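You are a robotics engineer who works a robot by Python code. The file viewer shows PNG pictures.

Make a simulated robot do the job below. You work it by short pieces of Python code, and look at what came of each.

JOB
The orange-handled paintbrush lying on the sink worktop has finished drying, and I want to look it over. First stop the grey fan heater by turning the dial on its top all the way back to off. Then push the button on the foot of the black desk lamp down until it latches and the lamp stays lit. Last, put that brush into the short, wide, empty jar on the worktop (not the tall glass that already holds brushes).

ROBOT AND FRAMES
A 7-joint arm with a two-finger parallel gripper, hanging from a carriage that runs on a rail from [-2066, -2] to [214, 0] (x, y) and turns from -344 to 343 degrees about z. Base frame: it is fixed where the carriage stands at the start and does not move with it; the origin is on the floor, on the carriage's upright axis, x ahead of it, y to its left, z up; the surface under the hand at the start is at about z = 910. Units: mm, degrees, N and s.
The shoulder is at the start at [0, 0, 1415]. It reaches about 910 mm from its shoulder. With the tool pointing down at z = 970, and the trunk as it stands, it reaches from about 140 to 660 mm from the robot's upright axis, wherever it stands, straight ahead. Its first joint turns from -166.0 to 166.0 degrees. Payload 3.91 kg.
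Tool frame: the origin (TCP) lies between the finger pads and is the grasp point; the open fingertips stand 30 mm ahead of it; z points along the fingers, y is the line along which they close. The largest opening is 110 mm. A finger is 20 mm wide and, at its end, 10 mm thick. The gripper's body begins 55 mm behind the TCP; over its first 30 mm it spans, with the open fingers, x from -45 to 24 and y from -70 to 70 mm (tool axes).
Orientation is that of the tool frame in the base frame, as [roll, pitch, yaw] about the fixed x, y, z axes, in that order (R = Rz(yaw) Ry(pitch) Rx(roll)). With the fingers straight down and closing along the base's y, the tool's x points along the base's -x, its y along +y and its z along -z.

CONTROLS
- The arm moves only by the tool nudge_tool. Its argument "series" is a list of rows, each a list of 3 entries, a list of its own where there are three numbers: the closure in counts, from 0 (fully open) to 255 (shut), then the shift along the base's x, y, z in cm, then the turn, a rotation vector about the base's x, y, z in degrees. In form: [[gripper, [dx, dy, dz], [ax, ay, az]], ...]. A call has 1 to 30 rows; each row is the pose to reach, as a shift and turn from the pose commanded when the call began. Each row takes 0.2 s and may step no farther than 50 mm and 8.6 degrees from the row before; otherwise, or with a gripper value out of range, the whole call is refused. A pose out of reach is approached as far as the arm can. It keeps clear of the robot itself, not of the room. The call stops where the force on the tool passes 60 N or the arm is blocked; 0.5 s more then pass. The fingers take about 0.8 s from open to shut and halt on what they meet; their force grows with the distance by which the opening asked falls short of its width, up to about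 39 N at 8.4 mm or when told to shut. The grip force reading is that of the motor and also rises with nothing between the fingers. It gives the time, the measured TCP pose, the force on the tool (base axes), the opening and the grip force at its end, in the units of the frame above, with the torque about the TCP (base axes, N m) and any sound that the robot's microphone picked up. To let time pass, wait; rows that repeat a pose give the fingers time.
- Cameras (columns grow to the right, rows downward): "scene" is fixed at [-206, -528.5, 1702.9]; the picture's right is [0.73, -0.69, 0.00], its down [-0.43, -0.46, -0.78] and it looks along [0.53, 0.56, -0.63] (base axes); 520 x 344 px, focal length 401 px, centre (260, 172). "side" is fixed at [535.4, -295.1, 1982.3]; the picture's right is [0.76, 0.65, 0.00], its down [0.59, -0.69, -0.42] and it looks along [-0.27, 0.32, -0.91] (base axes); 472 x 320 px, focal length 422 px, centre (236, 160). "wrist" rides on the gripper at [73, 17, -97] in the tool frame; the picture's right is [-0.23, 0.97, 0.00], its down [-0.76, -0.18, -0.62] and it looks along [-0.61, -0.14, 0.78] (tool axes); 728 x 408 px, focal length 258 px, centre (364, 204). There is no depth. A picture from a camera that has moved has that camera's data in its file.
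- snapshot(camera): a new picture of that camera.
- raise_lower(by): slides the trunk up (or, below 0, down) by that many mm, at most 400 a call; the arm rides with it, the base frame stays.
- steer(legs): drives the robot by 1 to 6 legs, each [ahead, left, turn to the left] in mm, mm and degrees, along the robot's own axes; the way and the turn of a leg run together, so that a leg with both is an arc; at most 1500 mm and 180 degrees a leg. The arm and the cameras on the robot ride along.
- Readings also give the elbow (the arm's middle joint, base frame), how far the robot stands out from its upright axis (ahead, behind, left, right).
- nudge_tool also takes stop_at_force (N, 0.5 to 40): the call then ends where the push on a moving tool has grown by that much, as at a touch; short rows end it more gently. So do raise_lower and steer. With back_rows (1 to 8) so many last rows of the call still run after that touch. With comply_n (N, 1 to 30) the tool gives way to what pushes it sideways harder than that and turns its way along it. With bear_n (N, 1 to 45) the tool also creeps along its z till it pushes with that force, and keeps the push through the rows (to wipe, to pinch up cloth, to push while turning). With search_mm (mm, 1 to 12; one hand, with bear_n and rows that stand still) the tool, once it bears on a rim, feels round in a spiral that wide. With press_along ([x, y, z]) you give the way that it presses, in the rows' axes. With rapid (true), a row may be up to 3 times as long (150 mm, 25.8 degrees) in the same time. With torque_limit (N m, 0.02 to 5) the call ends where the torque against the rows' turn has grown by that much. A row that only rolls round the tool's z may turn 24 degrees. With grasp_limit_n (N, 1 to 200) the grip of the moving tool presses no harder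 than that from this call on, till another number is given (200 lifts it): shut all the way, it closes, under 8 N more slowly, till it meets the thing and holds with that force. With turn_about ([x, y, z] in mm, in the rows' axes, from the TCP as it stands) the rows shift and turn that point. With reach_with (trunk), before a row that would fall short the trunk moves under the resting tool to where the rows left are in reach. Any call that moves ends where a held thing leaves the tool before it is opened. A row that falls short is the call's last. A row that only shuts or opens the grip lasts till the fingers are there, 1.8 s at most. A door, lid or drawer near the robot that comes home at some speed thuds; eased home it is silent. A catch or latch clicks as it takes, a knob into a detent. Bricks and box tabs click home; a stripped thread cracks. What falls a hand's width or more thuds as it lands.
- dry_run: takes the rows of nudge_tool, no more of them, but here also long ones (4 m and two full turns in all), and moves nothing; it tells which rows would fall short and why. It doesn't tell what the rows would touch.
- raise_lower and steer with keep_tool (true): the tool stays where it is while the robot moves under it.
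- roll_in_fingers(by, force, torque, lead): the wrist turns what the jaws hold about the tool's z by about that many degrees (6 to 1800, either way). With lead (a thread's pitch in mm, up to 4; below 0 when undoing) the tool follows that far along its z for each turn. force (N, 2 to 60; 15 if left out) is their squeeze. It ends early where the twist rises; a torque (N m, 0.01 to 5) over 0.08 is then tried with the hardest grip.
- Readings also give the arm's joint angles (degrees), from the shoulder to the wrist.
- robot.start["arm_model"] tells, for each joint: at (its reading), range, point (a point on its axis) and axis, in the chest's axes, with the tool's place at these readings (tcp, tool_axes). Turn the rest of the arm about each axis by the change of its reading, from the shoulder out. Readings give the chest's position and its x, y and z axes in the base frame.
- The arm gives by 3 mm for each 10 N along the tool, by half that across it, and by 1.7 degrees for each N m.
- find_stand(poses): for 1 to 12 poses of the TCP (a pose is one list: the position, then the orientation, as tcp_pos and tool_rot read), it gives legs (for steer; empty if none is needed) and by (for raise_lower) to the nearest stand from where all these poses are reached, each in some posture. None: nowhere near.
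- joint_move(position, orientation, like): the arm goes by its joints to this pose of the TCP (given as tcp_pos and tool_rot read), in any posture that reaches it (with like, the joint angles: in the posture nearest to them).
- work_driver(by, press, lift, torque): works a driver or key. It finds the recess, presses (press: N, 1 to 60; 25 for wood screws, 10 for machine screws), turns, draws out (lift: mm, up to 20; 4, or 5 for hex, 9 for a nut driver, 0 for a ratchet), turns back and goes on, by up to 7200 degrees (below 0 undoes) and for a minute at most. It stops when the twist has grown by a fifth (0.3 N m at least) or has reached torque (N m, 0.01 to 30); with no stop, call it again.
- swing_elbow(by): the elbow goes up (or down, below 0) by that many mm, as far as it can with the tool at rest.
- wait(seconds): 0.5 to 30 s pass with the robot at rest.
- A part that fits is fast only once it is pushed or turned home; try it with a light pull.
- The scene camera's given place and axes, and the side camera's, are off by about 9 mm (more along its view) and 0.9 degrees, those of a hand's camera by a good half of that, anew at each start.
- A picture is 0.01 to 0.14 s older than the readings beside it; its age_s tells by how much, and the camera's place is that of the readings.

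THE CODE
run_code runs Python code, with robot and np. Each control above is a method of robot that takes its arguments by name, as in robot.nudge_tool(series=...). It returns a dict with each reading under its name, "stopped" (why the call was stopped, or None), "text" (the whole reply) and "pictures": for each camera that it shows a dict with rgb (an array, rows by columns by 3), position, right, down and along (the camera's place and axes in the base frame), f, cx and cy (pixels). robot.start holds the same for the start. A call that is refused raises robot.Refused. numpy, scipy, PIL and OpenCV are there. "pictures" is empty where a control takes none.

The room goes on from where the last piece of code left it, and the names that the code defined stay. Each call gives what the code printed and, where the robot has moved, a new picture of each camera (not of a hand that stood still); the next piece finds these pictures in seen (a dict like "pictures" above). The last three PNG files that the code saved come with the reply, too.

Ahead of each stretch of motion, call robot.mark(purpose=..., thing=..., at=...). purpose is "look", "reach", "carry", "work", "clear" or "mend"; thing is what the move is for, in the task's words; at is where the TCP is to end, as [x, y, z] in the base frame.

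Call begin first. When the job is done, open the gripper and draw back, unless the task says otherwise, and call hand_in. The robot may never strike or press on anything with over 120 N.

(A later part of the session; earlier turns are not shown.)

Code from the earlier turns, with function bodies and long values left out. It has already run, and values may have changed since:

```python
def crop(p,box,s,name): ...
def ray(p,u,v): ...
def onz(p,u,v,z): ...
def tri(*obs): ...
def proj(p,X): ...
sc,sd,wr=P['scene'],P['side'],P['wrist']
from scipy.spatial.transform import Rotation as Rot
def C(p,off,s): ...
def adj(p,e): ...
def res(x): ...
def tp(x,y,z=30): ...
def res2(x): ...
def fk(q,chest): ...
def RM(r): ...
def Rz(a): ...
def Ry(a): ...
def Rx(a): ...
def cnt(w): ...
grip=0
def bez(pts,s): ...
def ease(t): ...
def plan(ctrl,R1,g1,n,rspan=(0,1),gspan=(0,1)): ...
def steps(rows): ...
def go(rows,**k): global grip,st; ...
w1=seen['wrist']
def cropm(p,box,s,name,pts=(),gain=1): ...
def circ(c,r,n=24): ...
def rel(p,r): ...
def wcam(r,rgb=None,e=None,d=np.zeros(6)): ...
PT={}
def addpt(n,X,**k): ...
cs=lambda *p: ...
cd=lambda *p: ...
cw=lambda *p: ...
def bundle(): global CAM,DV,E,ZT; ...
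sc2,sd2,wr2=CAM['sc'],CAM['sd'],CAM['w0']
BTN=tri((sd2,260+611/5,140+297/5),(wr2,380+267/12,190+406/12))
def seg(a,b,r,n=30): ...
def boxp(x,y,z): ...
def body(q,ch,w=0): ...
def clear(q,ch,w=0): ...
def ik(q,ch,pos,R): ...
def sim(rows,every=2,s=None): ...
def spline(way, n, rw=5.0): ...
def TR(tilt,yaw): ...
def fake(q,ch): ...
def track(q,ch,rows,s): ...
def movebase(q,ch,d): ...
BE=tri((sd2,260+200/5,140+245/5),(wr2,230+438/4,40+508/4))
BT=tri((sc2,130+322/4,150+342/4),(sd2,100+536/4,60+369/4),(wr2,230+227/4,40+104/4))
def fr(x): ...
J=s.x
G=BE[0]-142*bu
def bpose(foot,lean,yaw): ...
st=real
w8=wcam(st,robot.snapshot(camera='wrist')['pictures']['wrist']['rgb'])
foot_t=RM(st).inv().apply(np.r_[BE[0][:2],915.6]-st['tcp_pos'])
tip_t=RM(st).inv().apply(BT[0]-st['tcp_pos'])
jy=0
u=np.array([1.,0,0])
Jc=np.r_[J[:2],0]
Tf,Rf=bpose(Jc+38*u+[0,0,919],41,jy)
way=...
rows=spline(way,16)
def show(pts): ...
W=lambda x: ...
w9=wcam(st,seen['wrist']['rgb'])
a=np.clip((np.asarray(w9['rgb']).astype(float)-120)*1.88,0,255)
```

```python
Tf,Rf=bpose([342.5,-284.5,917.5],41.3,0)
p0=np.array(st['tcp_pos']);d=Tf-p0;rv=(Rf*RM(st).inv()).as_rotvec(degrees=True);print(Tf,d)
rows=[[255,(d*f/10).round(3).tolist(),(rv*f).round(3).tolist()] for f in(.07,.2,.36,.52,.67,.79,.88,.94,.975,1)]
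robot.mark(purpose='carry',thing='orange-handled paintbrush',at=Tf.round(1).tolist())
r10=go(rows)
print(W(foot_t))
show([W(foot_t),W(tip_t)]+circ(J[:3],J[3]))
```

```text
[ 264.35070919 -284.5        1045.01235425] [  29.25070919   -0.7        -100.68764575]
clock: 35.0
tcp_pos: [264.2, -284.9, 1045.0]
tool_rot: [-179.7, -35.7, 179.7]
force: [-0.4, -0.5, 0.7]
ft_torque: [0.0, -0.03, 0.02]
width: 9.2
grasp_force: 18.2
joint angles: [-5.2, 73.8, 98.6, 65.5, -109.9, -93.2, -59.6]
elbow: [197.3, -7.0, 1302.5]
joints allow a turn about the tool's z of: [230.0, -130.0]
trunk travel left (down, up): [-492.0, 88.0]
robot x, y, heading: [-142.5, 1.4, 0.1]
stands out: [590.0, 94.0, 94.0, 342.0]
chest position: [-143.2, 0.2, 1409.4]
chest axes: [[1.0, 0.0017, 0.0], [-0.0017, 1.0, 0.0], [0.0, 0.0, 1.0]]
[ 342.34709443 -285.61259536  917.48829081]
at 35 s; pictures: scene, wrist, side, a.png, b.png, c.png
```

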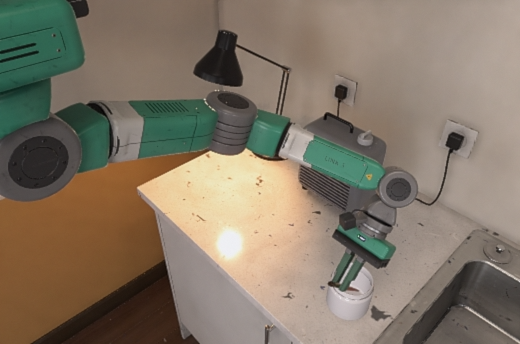

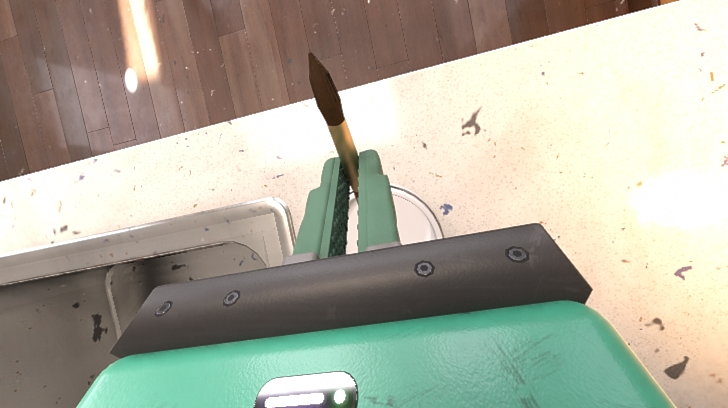

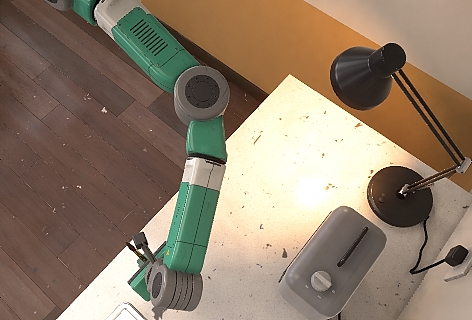

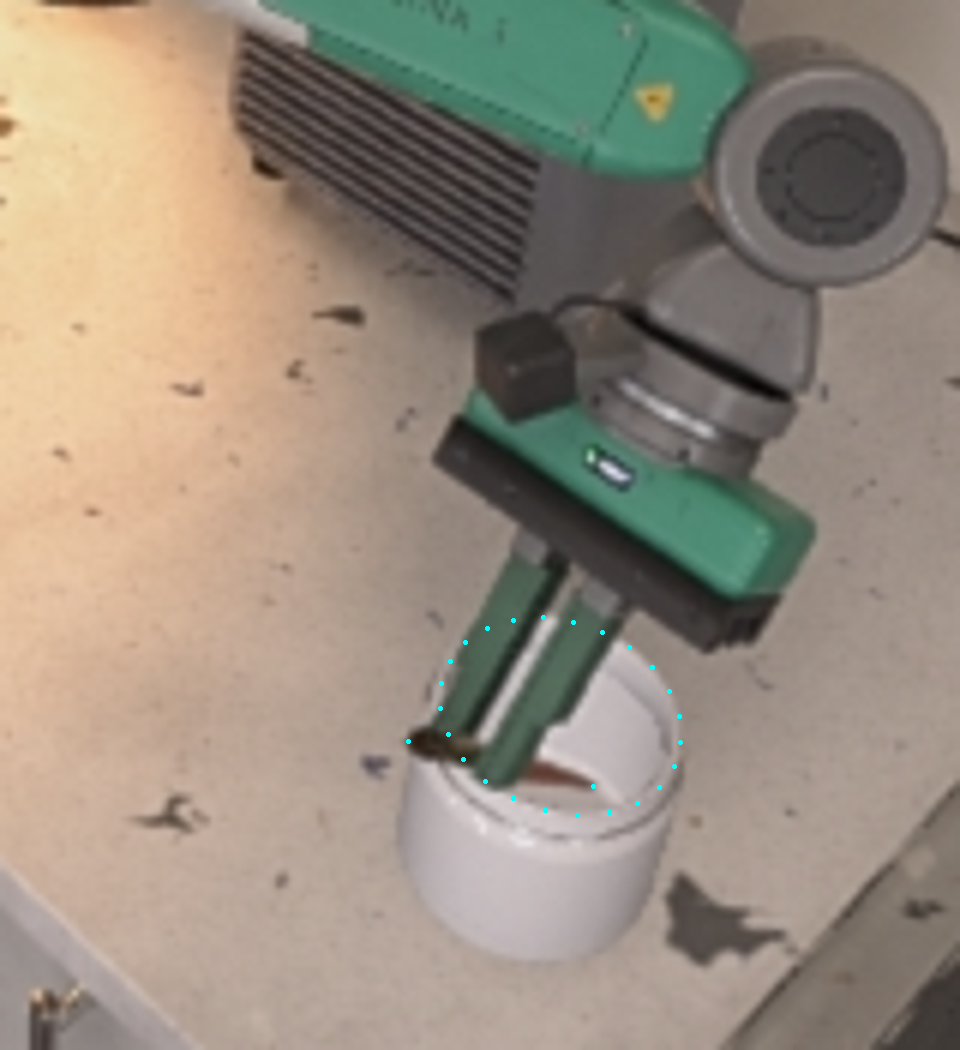

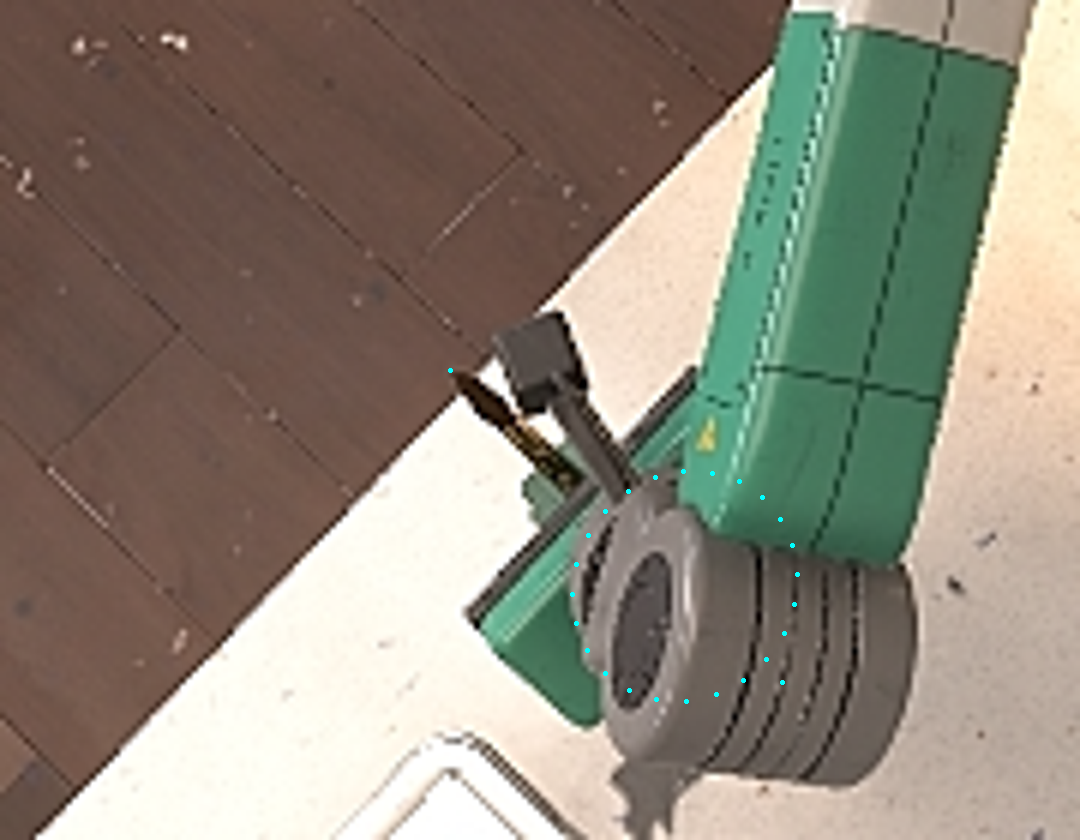

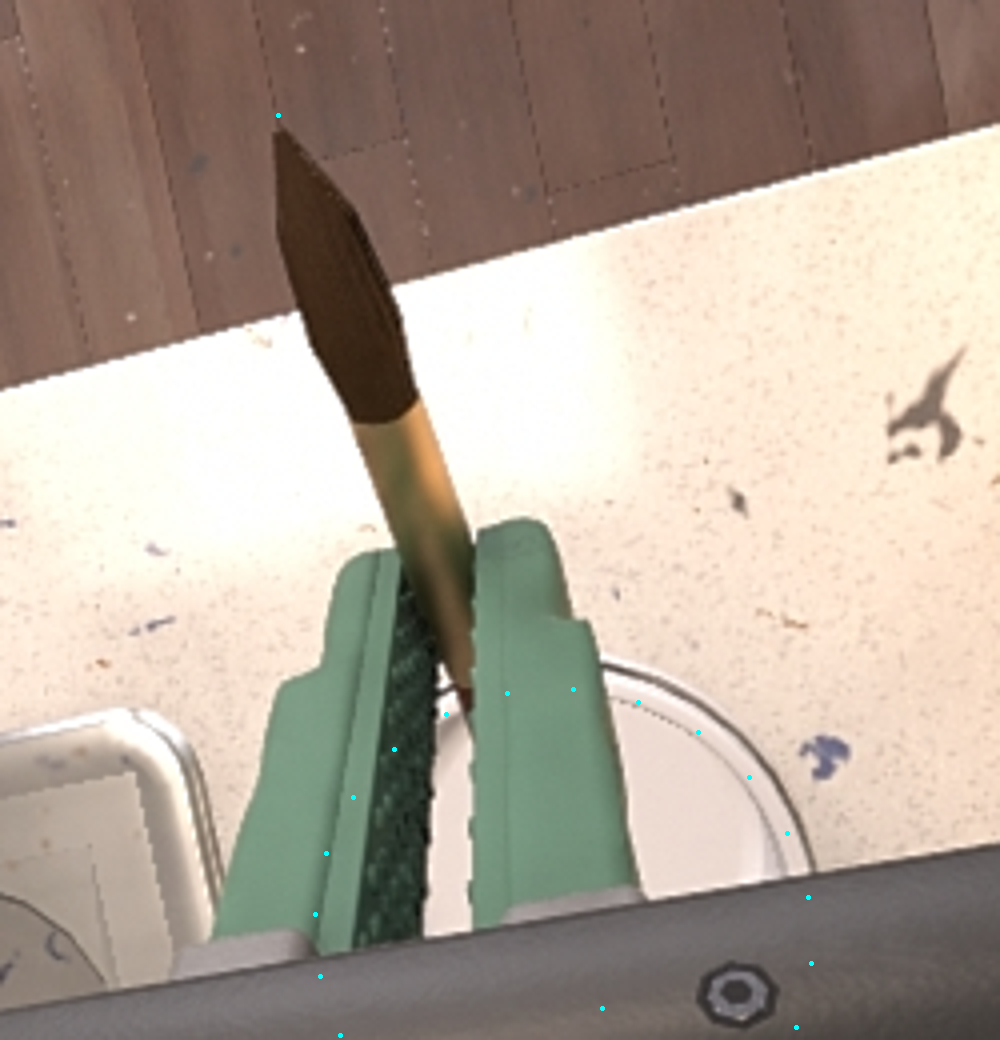

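```python
robot.mark(purpose='clear',thing='orange-handled paintbrush',at=[290,-284,1195])
go([[cnt(15),[0,0,0],[0,0,0]],[cnt(30),[0,0,0],[0,0,0]]])
```

```text
clock: 35.7
tcp_pos: [263.0, -283.4, 1046.1]
tool_rot: [-179.8, -35.8, -179.9]
force: [-0.7, 0.5, 0.3]
mean force: [-0.2, -0.02, 0.01]
ft_torque: [0.01, 0.0, 0.0]
width: 30.2
grasp_force: 0.1
joint angles: [-5.5, 73.8, 98.6, 66.0, -109.8, -93.0, -60.1]
elbow: [202.4, -2.6, 1303.3]
joints allow a turn about the tool's z of: [230.0, -130.0]
trunk travel left (down, up): [-492.0, 88.0]
robot x, y, heading: [-142.5, 1.4, 0.1]
stands out: [590.0, 94.0, 94.0, 341.0]
chest position: [-143.2, 0.3, 1409.4]
chest axes: [[1.0, 0.0018, 0.0], [-0.0018, 1.0, 0.0001], [0.0, -0.0001, 1.0]]
at 36 s; pictures: scene, wrist, side
```

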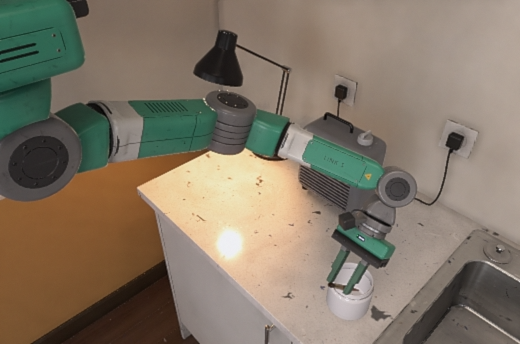

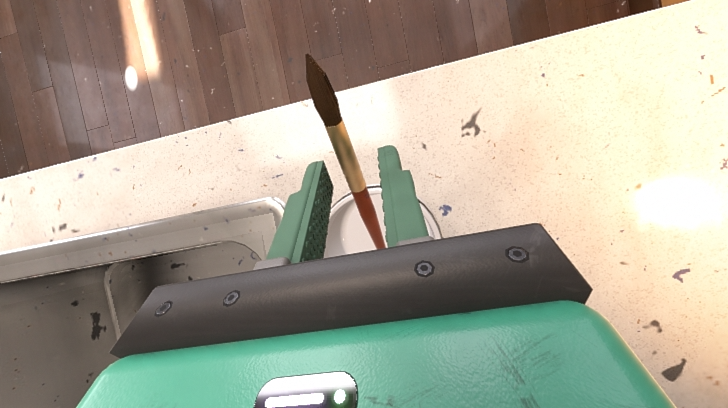

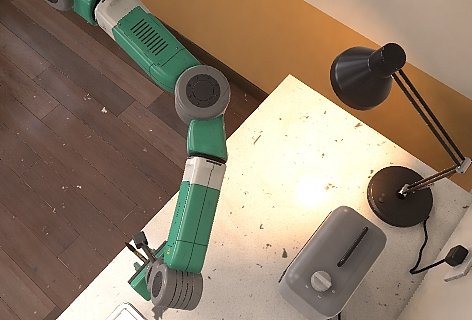

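```python
p0=np.array(st['tcp_pos'])
rows=plan([p0+[26,0,45],[290,-284,1195]],None,0,7,gspan=(0.1,1));print(steps(rows),robot.dry_run(series=rows)['text']);sim(rows,7)
go(rows)
p={k:robot.snapshot(camera=k)['pictures'][k]['rgb'] for k in('scene','side','wrist')}
cropm(dict(sc2,rgb=p['scene']),(260,160,420,335),6,'a.png',circ(J[:3],J[3]))
cropm(dict(sd2,rgb=p['side']),(260,30,472,320),4,'b.png',[BTN[0],PT['m0']])
```

```text
(np.float64(29.8), np.float64(0.0)) every row is in reach
6 [ 290. -284. 1195.] [  -6.   85.   91.   68. -118. -104.  -65.] [2.13e+02 1.00e+00 1.38e+03] {'shade': (202, 'upper'), 'larm': (262, 'upper'), 'heater': (183, 'hand'), 'jar': (171, 'fing'), 'top': (254, 'fing')}
clock: 37.7
tcp_pos: [289.1, -285.0, 1193.4]
tool_rot: [-179.5, -35.8, 179.9]
force: [-0.8, -0.3, -0.6]
ft_torque: [0.01, 0.0, 0.02]
width: 110.3
grasp_force: 0.0
joint angles: [-6.3, 85.7, 91.7, 67.9, -118.9, -102.9, -64.7]
elbow: [213.6, -0.5, 1382.8]
joints allow a turn about the tool's z of: [240.0, -130.0]
trunk travel left (down, up): [-492.0, 88.0]
robot x, y, heading: [-142.5, 1.4, 0.1]
stands out: [616.0, 94.0, 94.0, 355.0]
chest position: [-143.2, 0.2, 1409.9]
chest axes: [[1.0, 0.0017, 0.0], [-0.0017, 1.0, 0.0], [0.0, 0.0, 1.0]]
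at 38 s; pictures: scene, wrist, side, a.png, b.png
```

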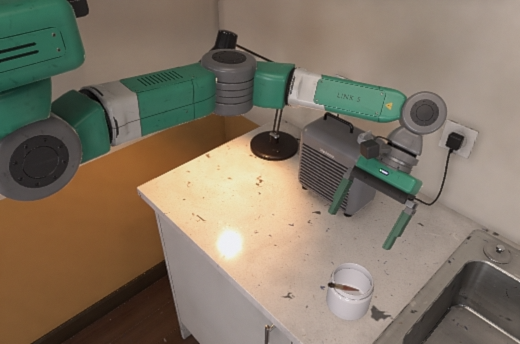

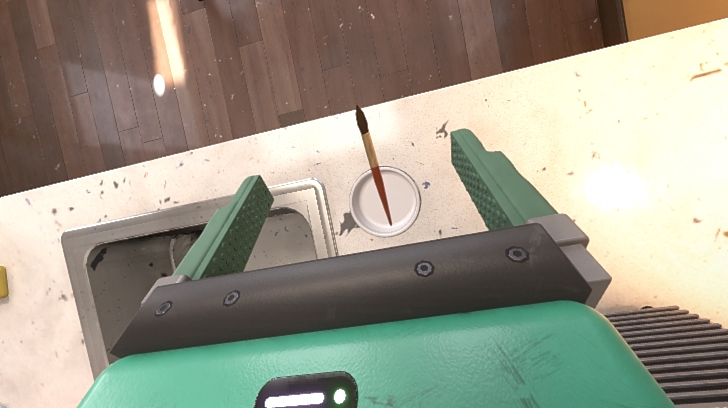

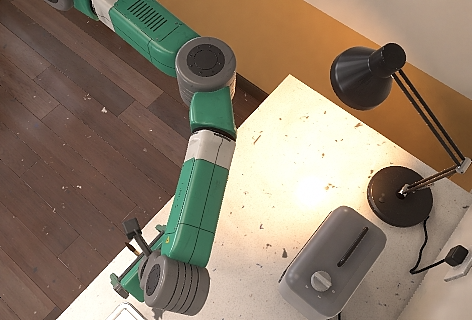

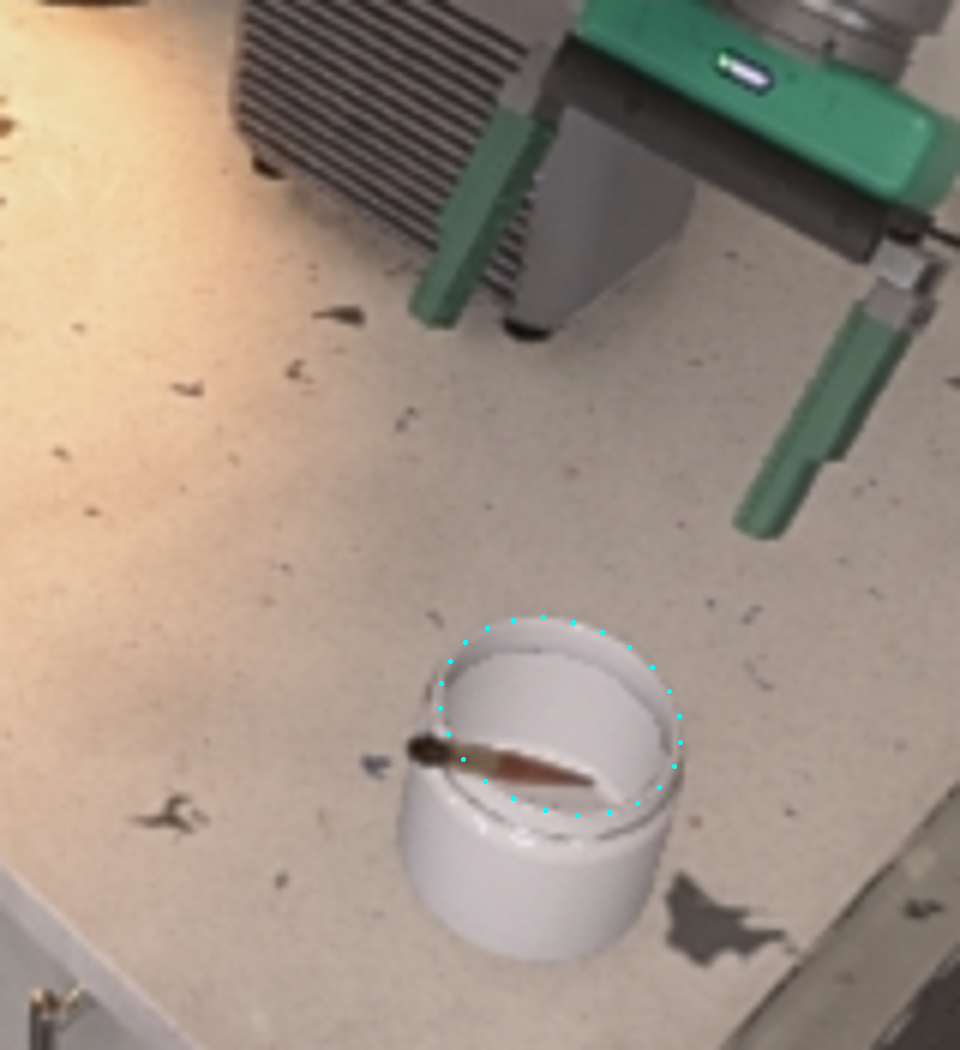

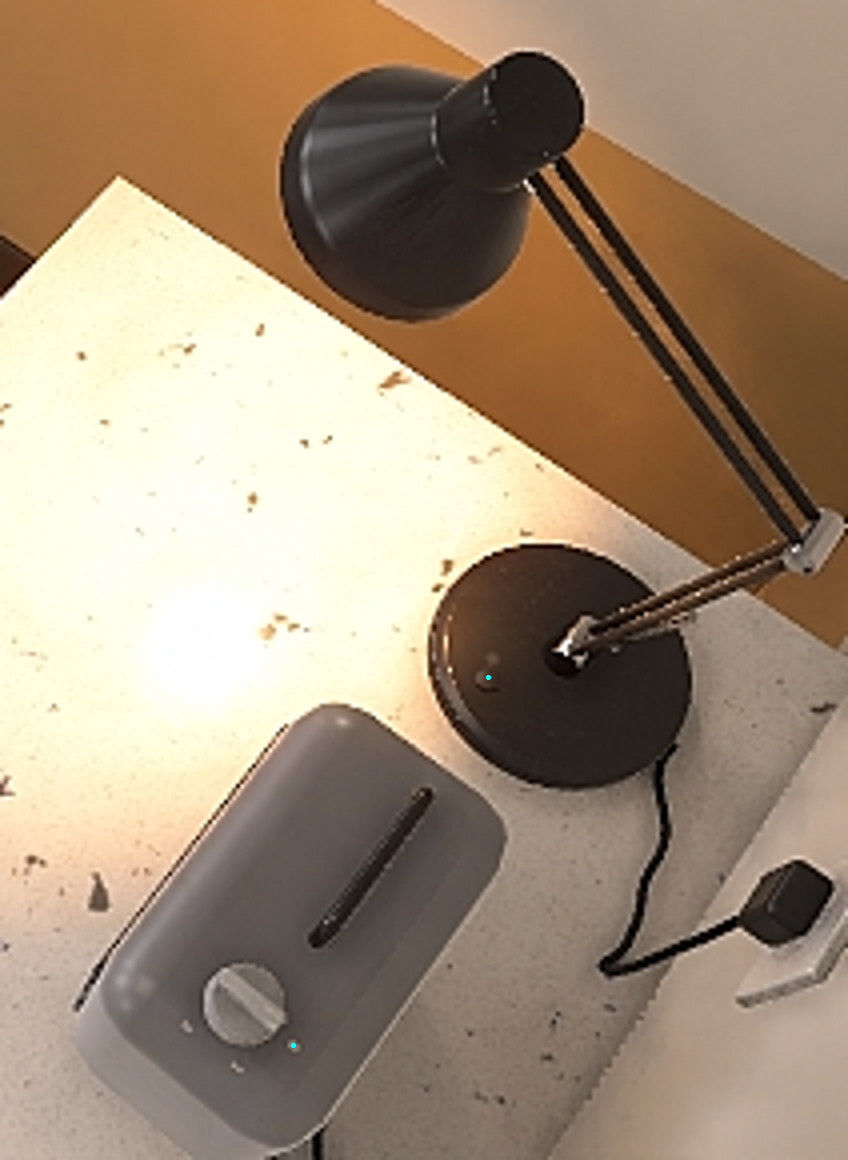

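Request:
hand_in()

```text
Handed in.
```

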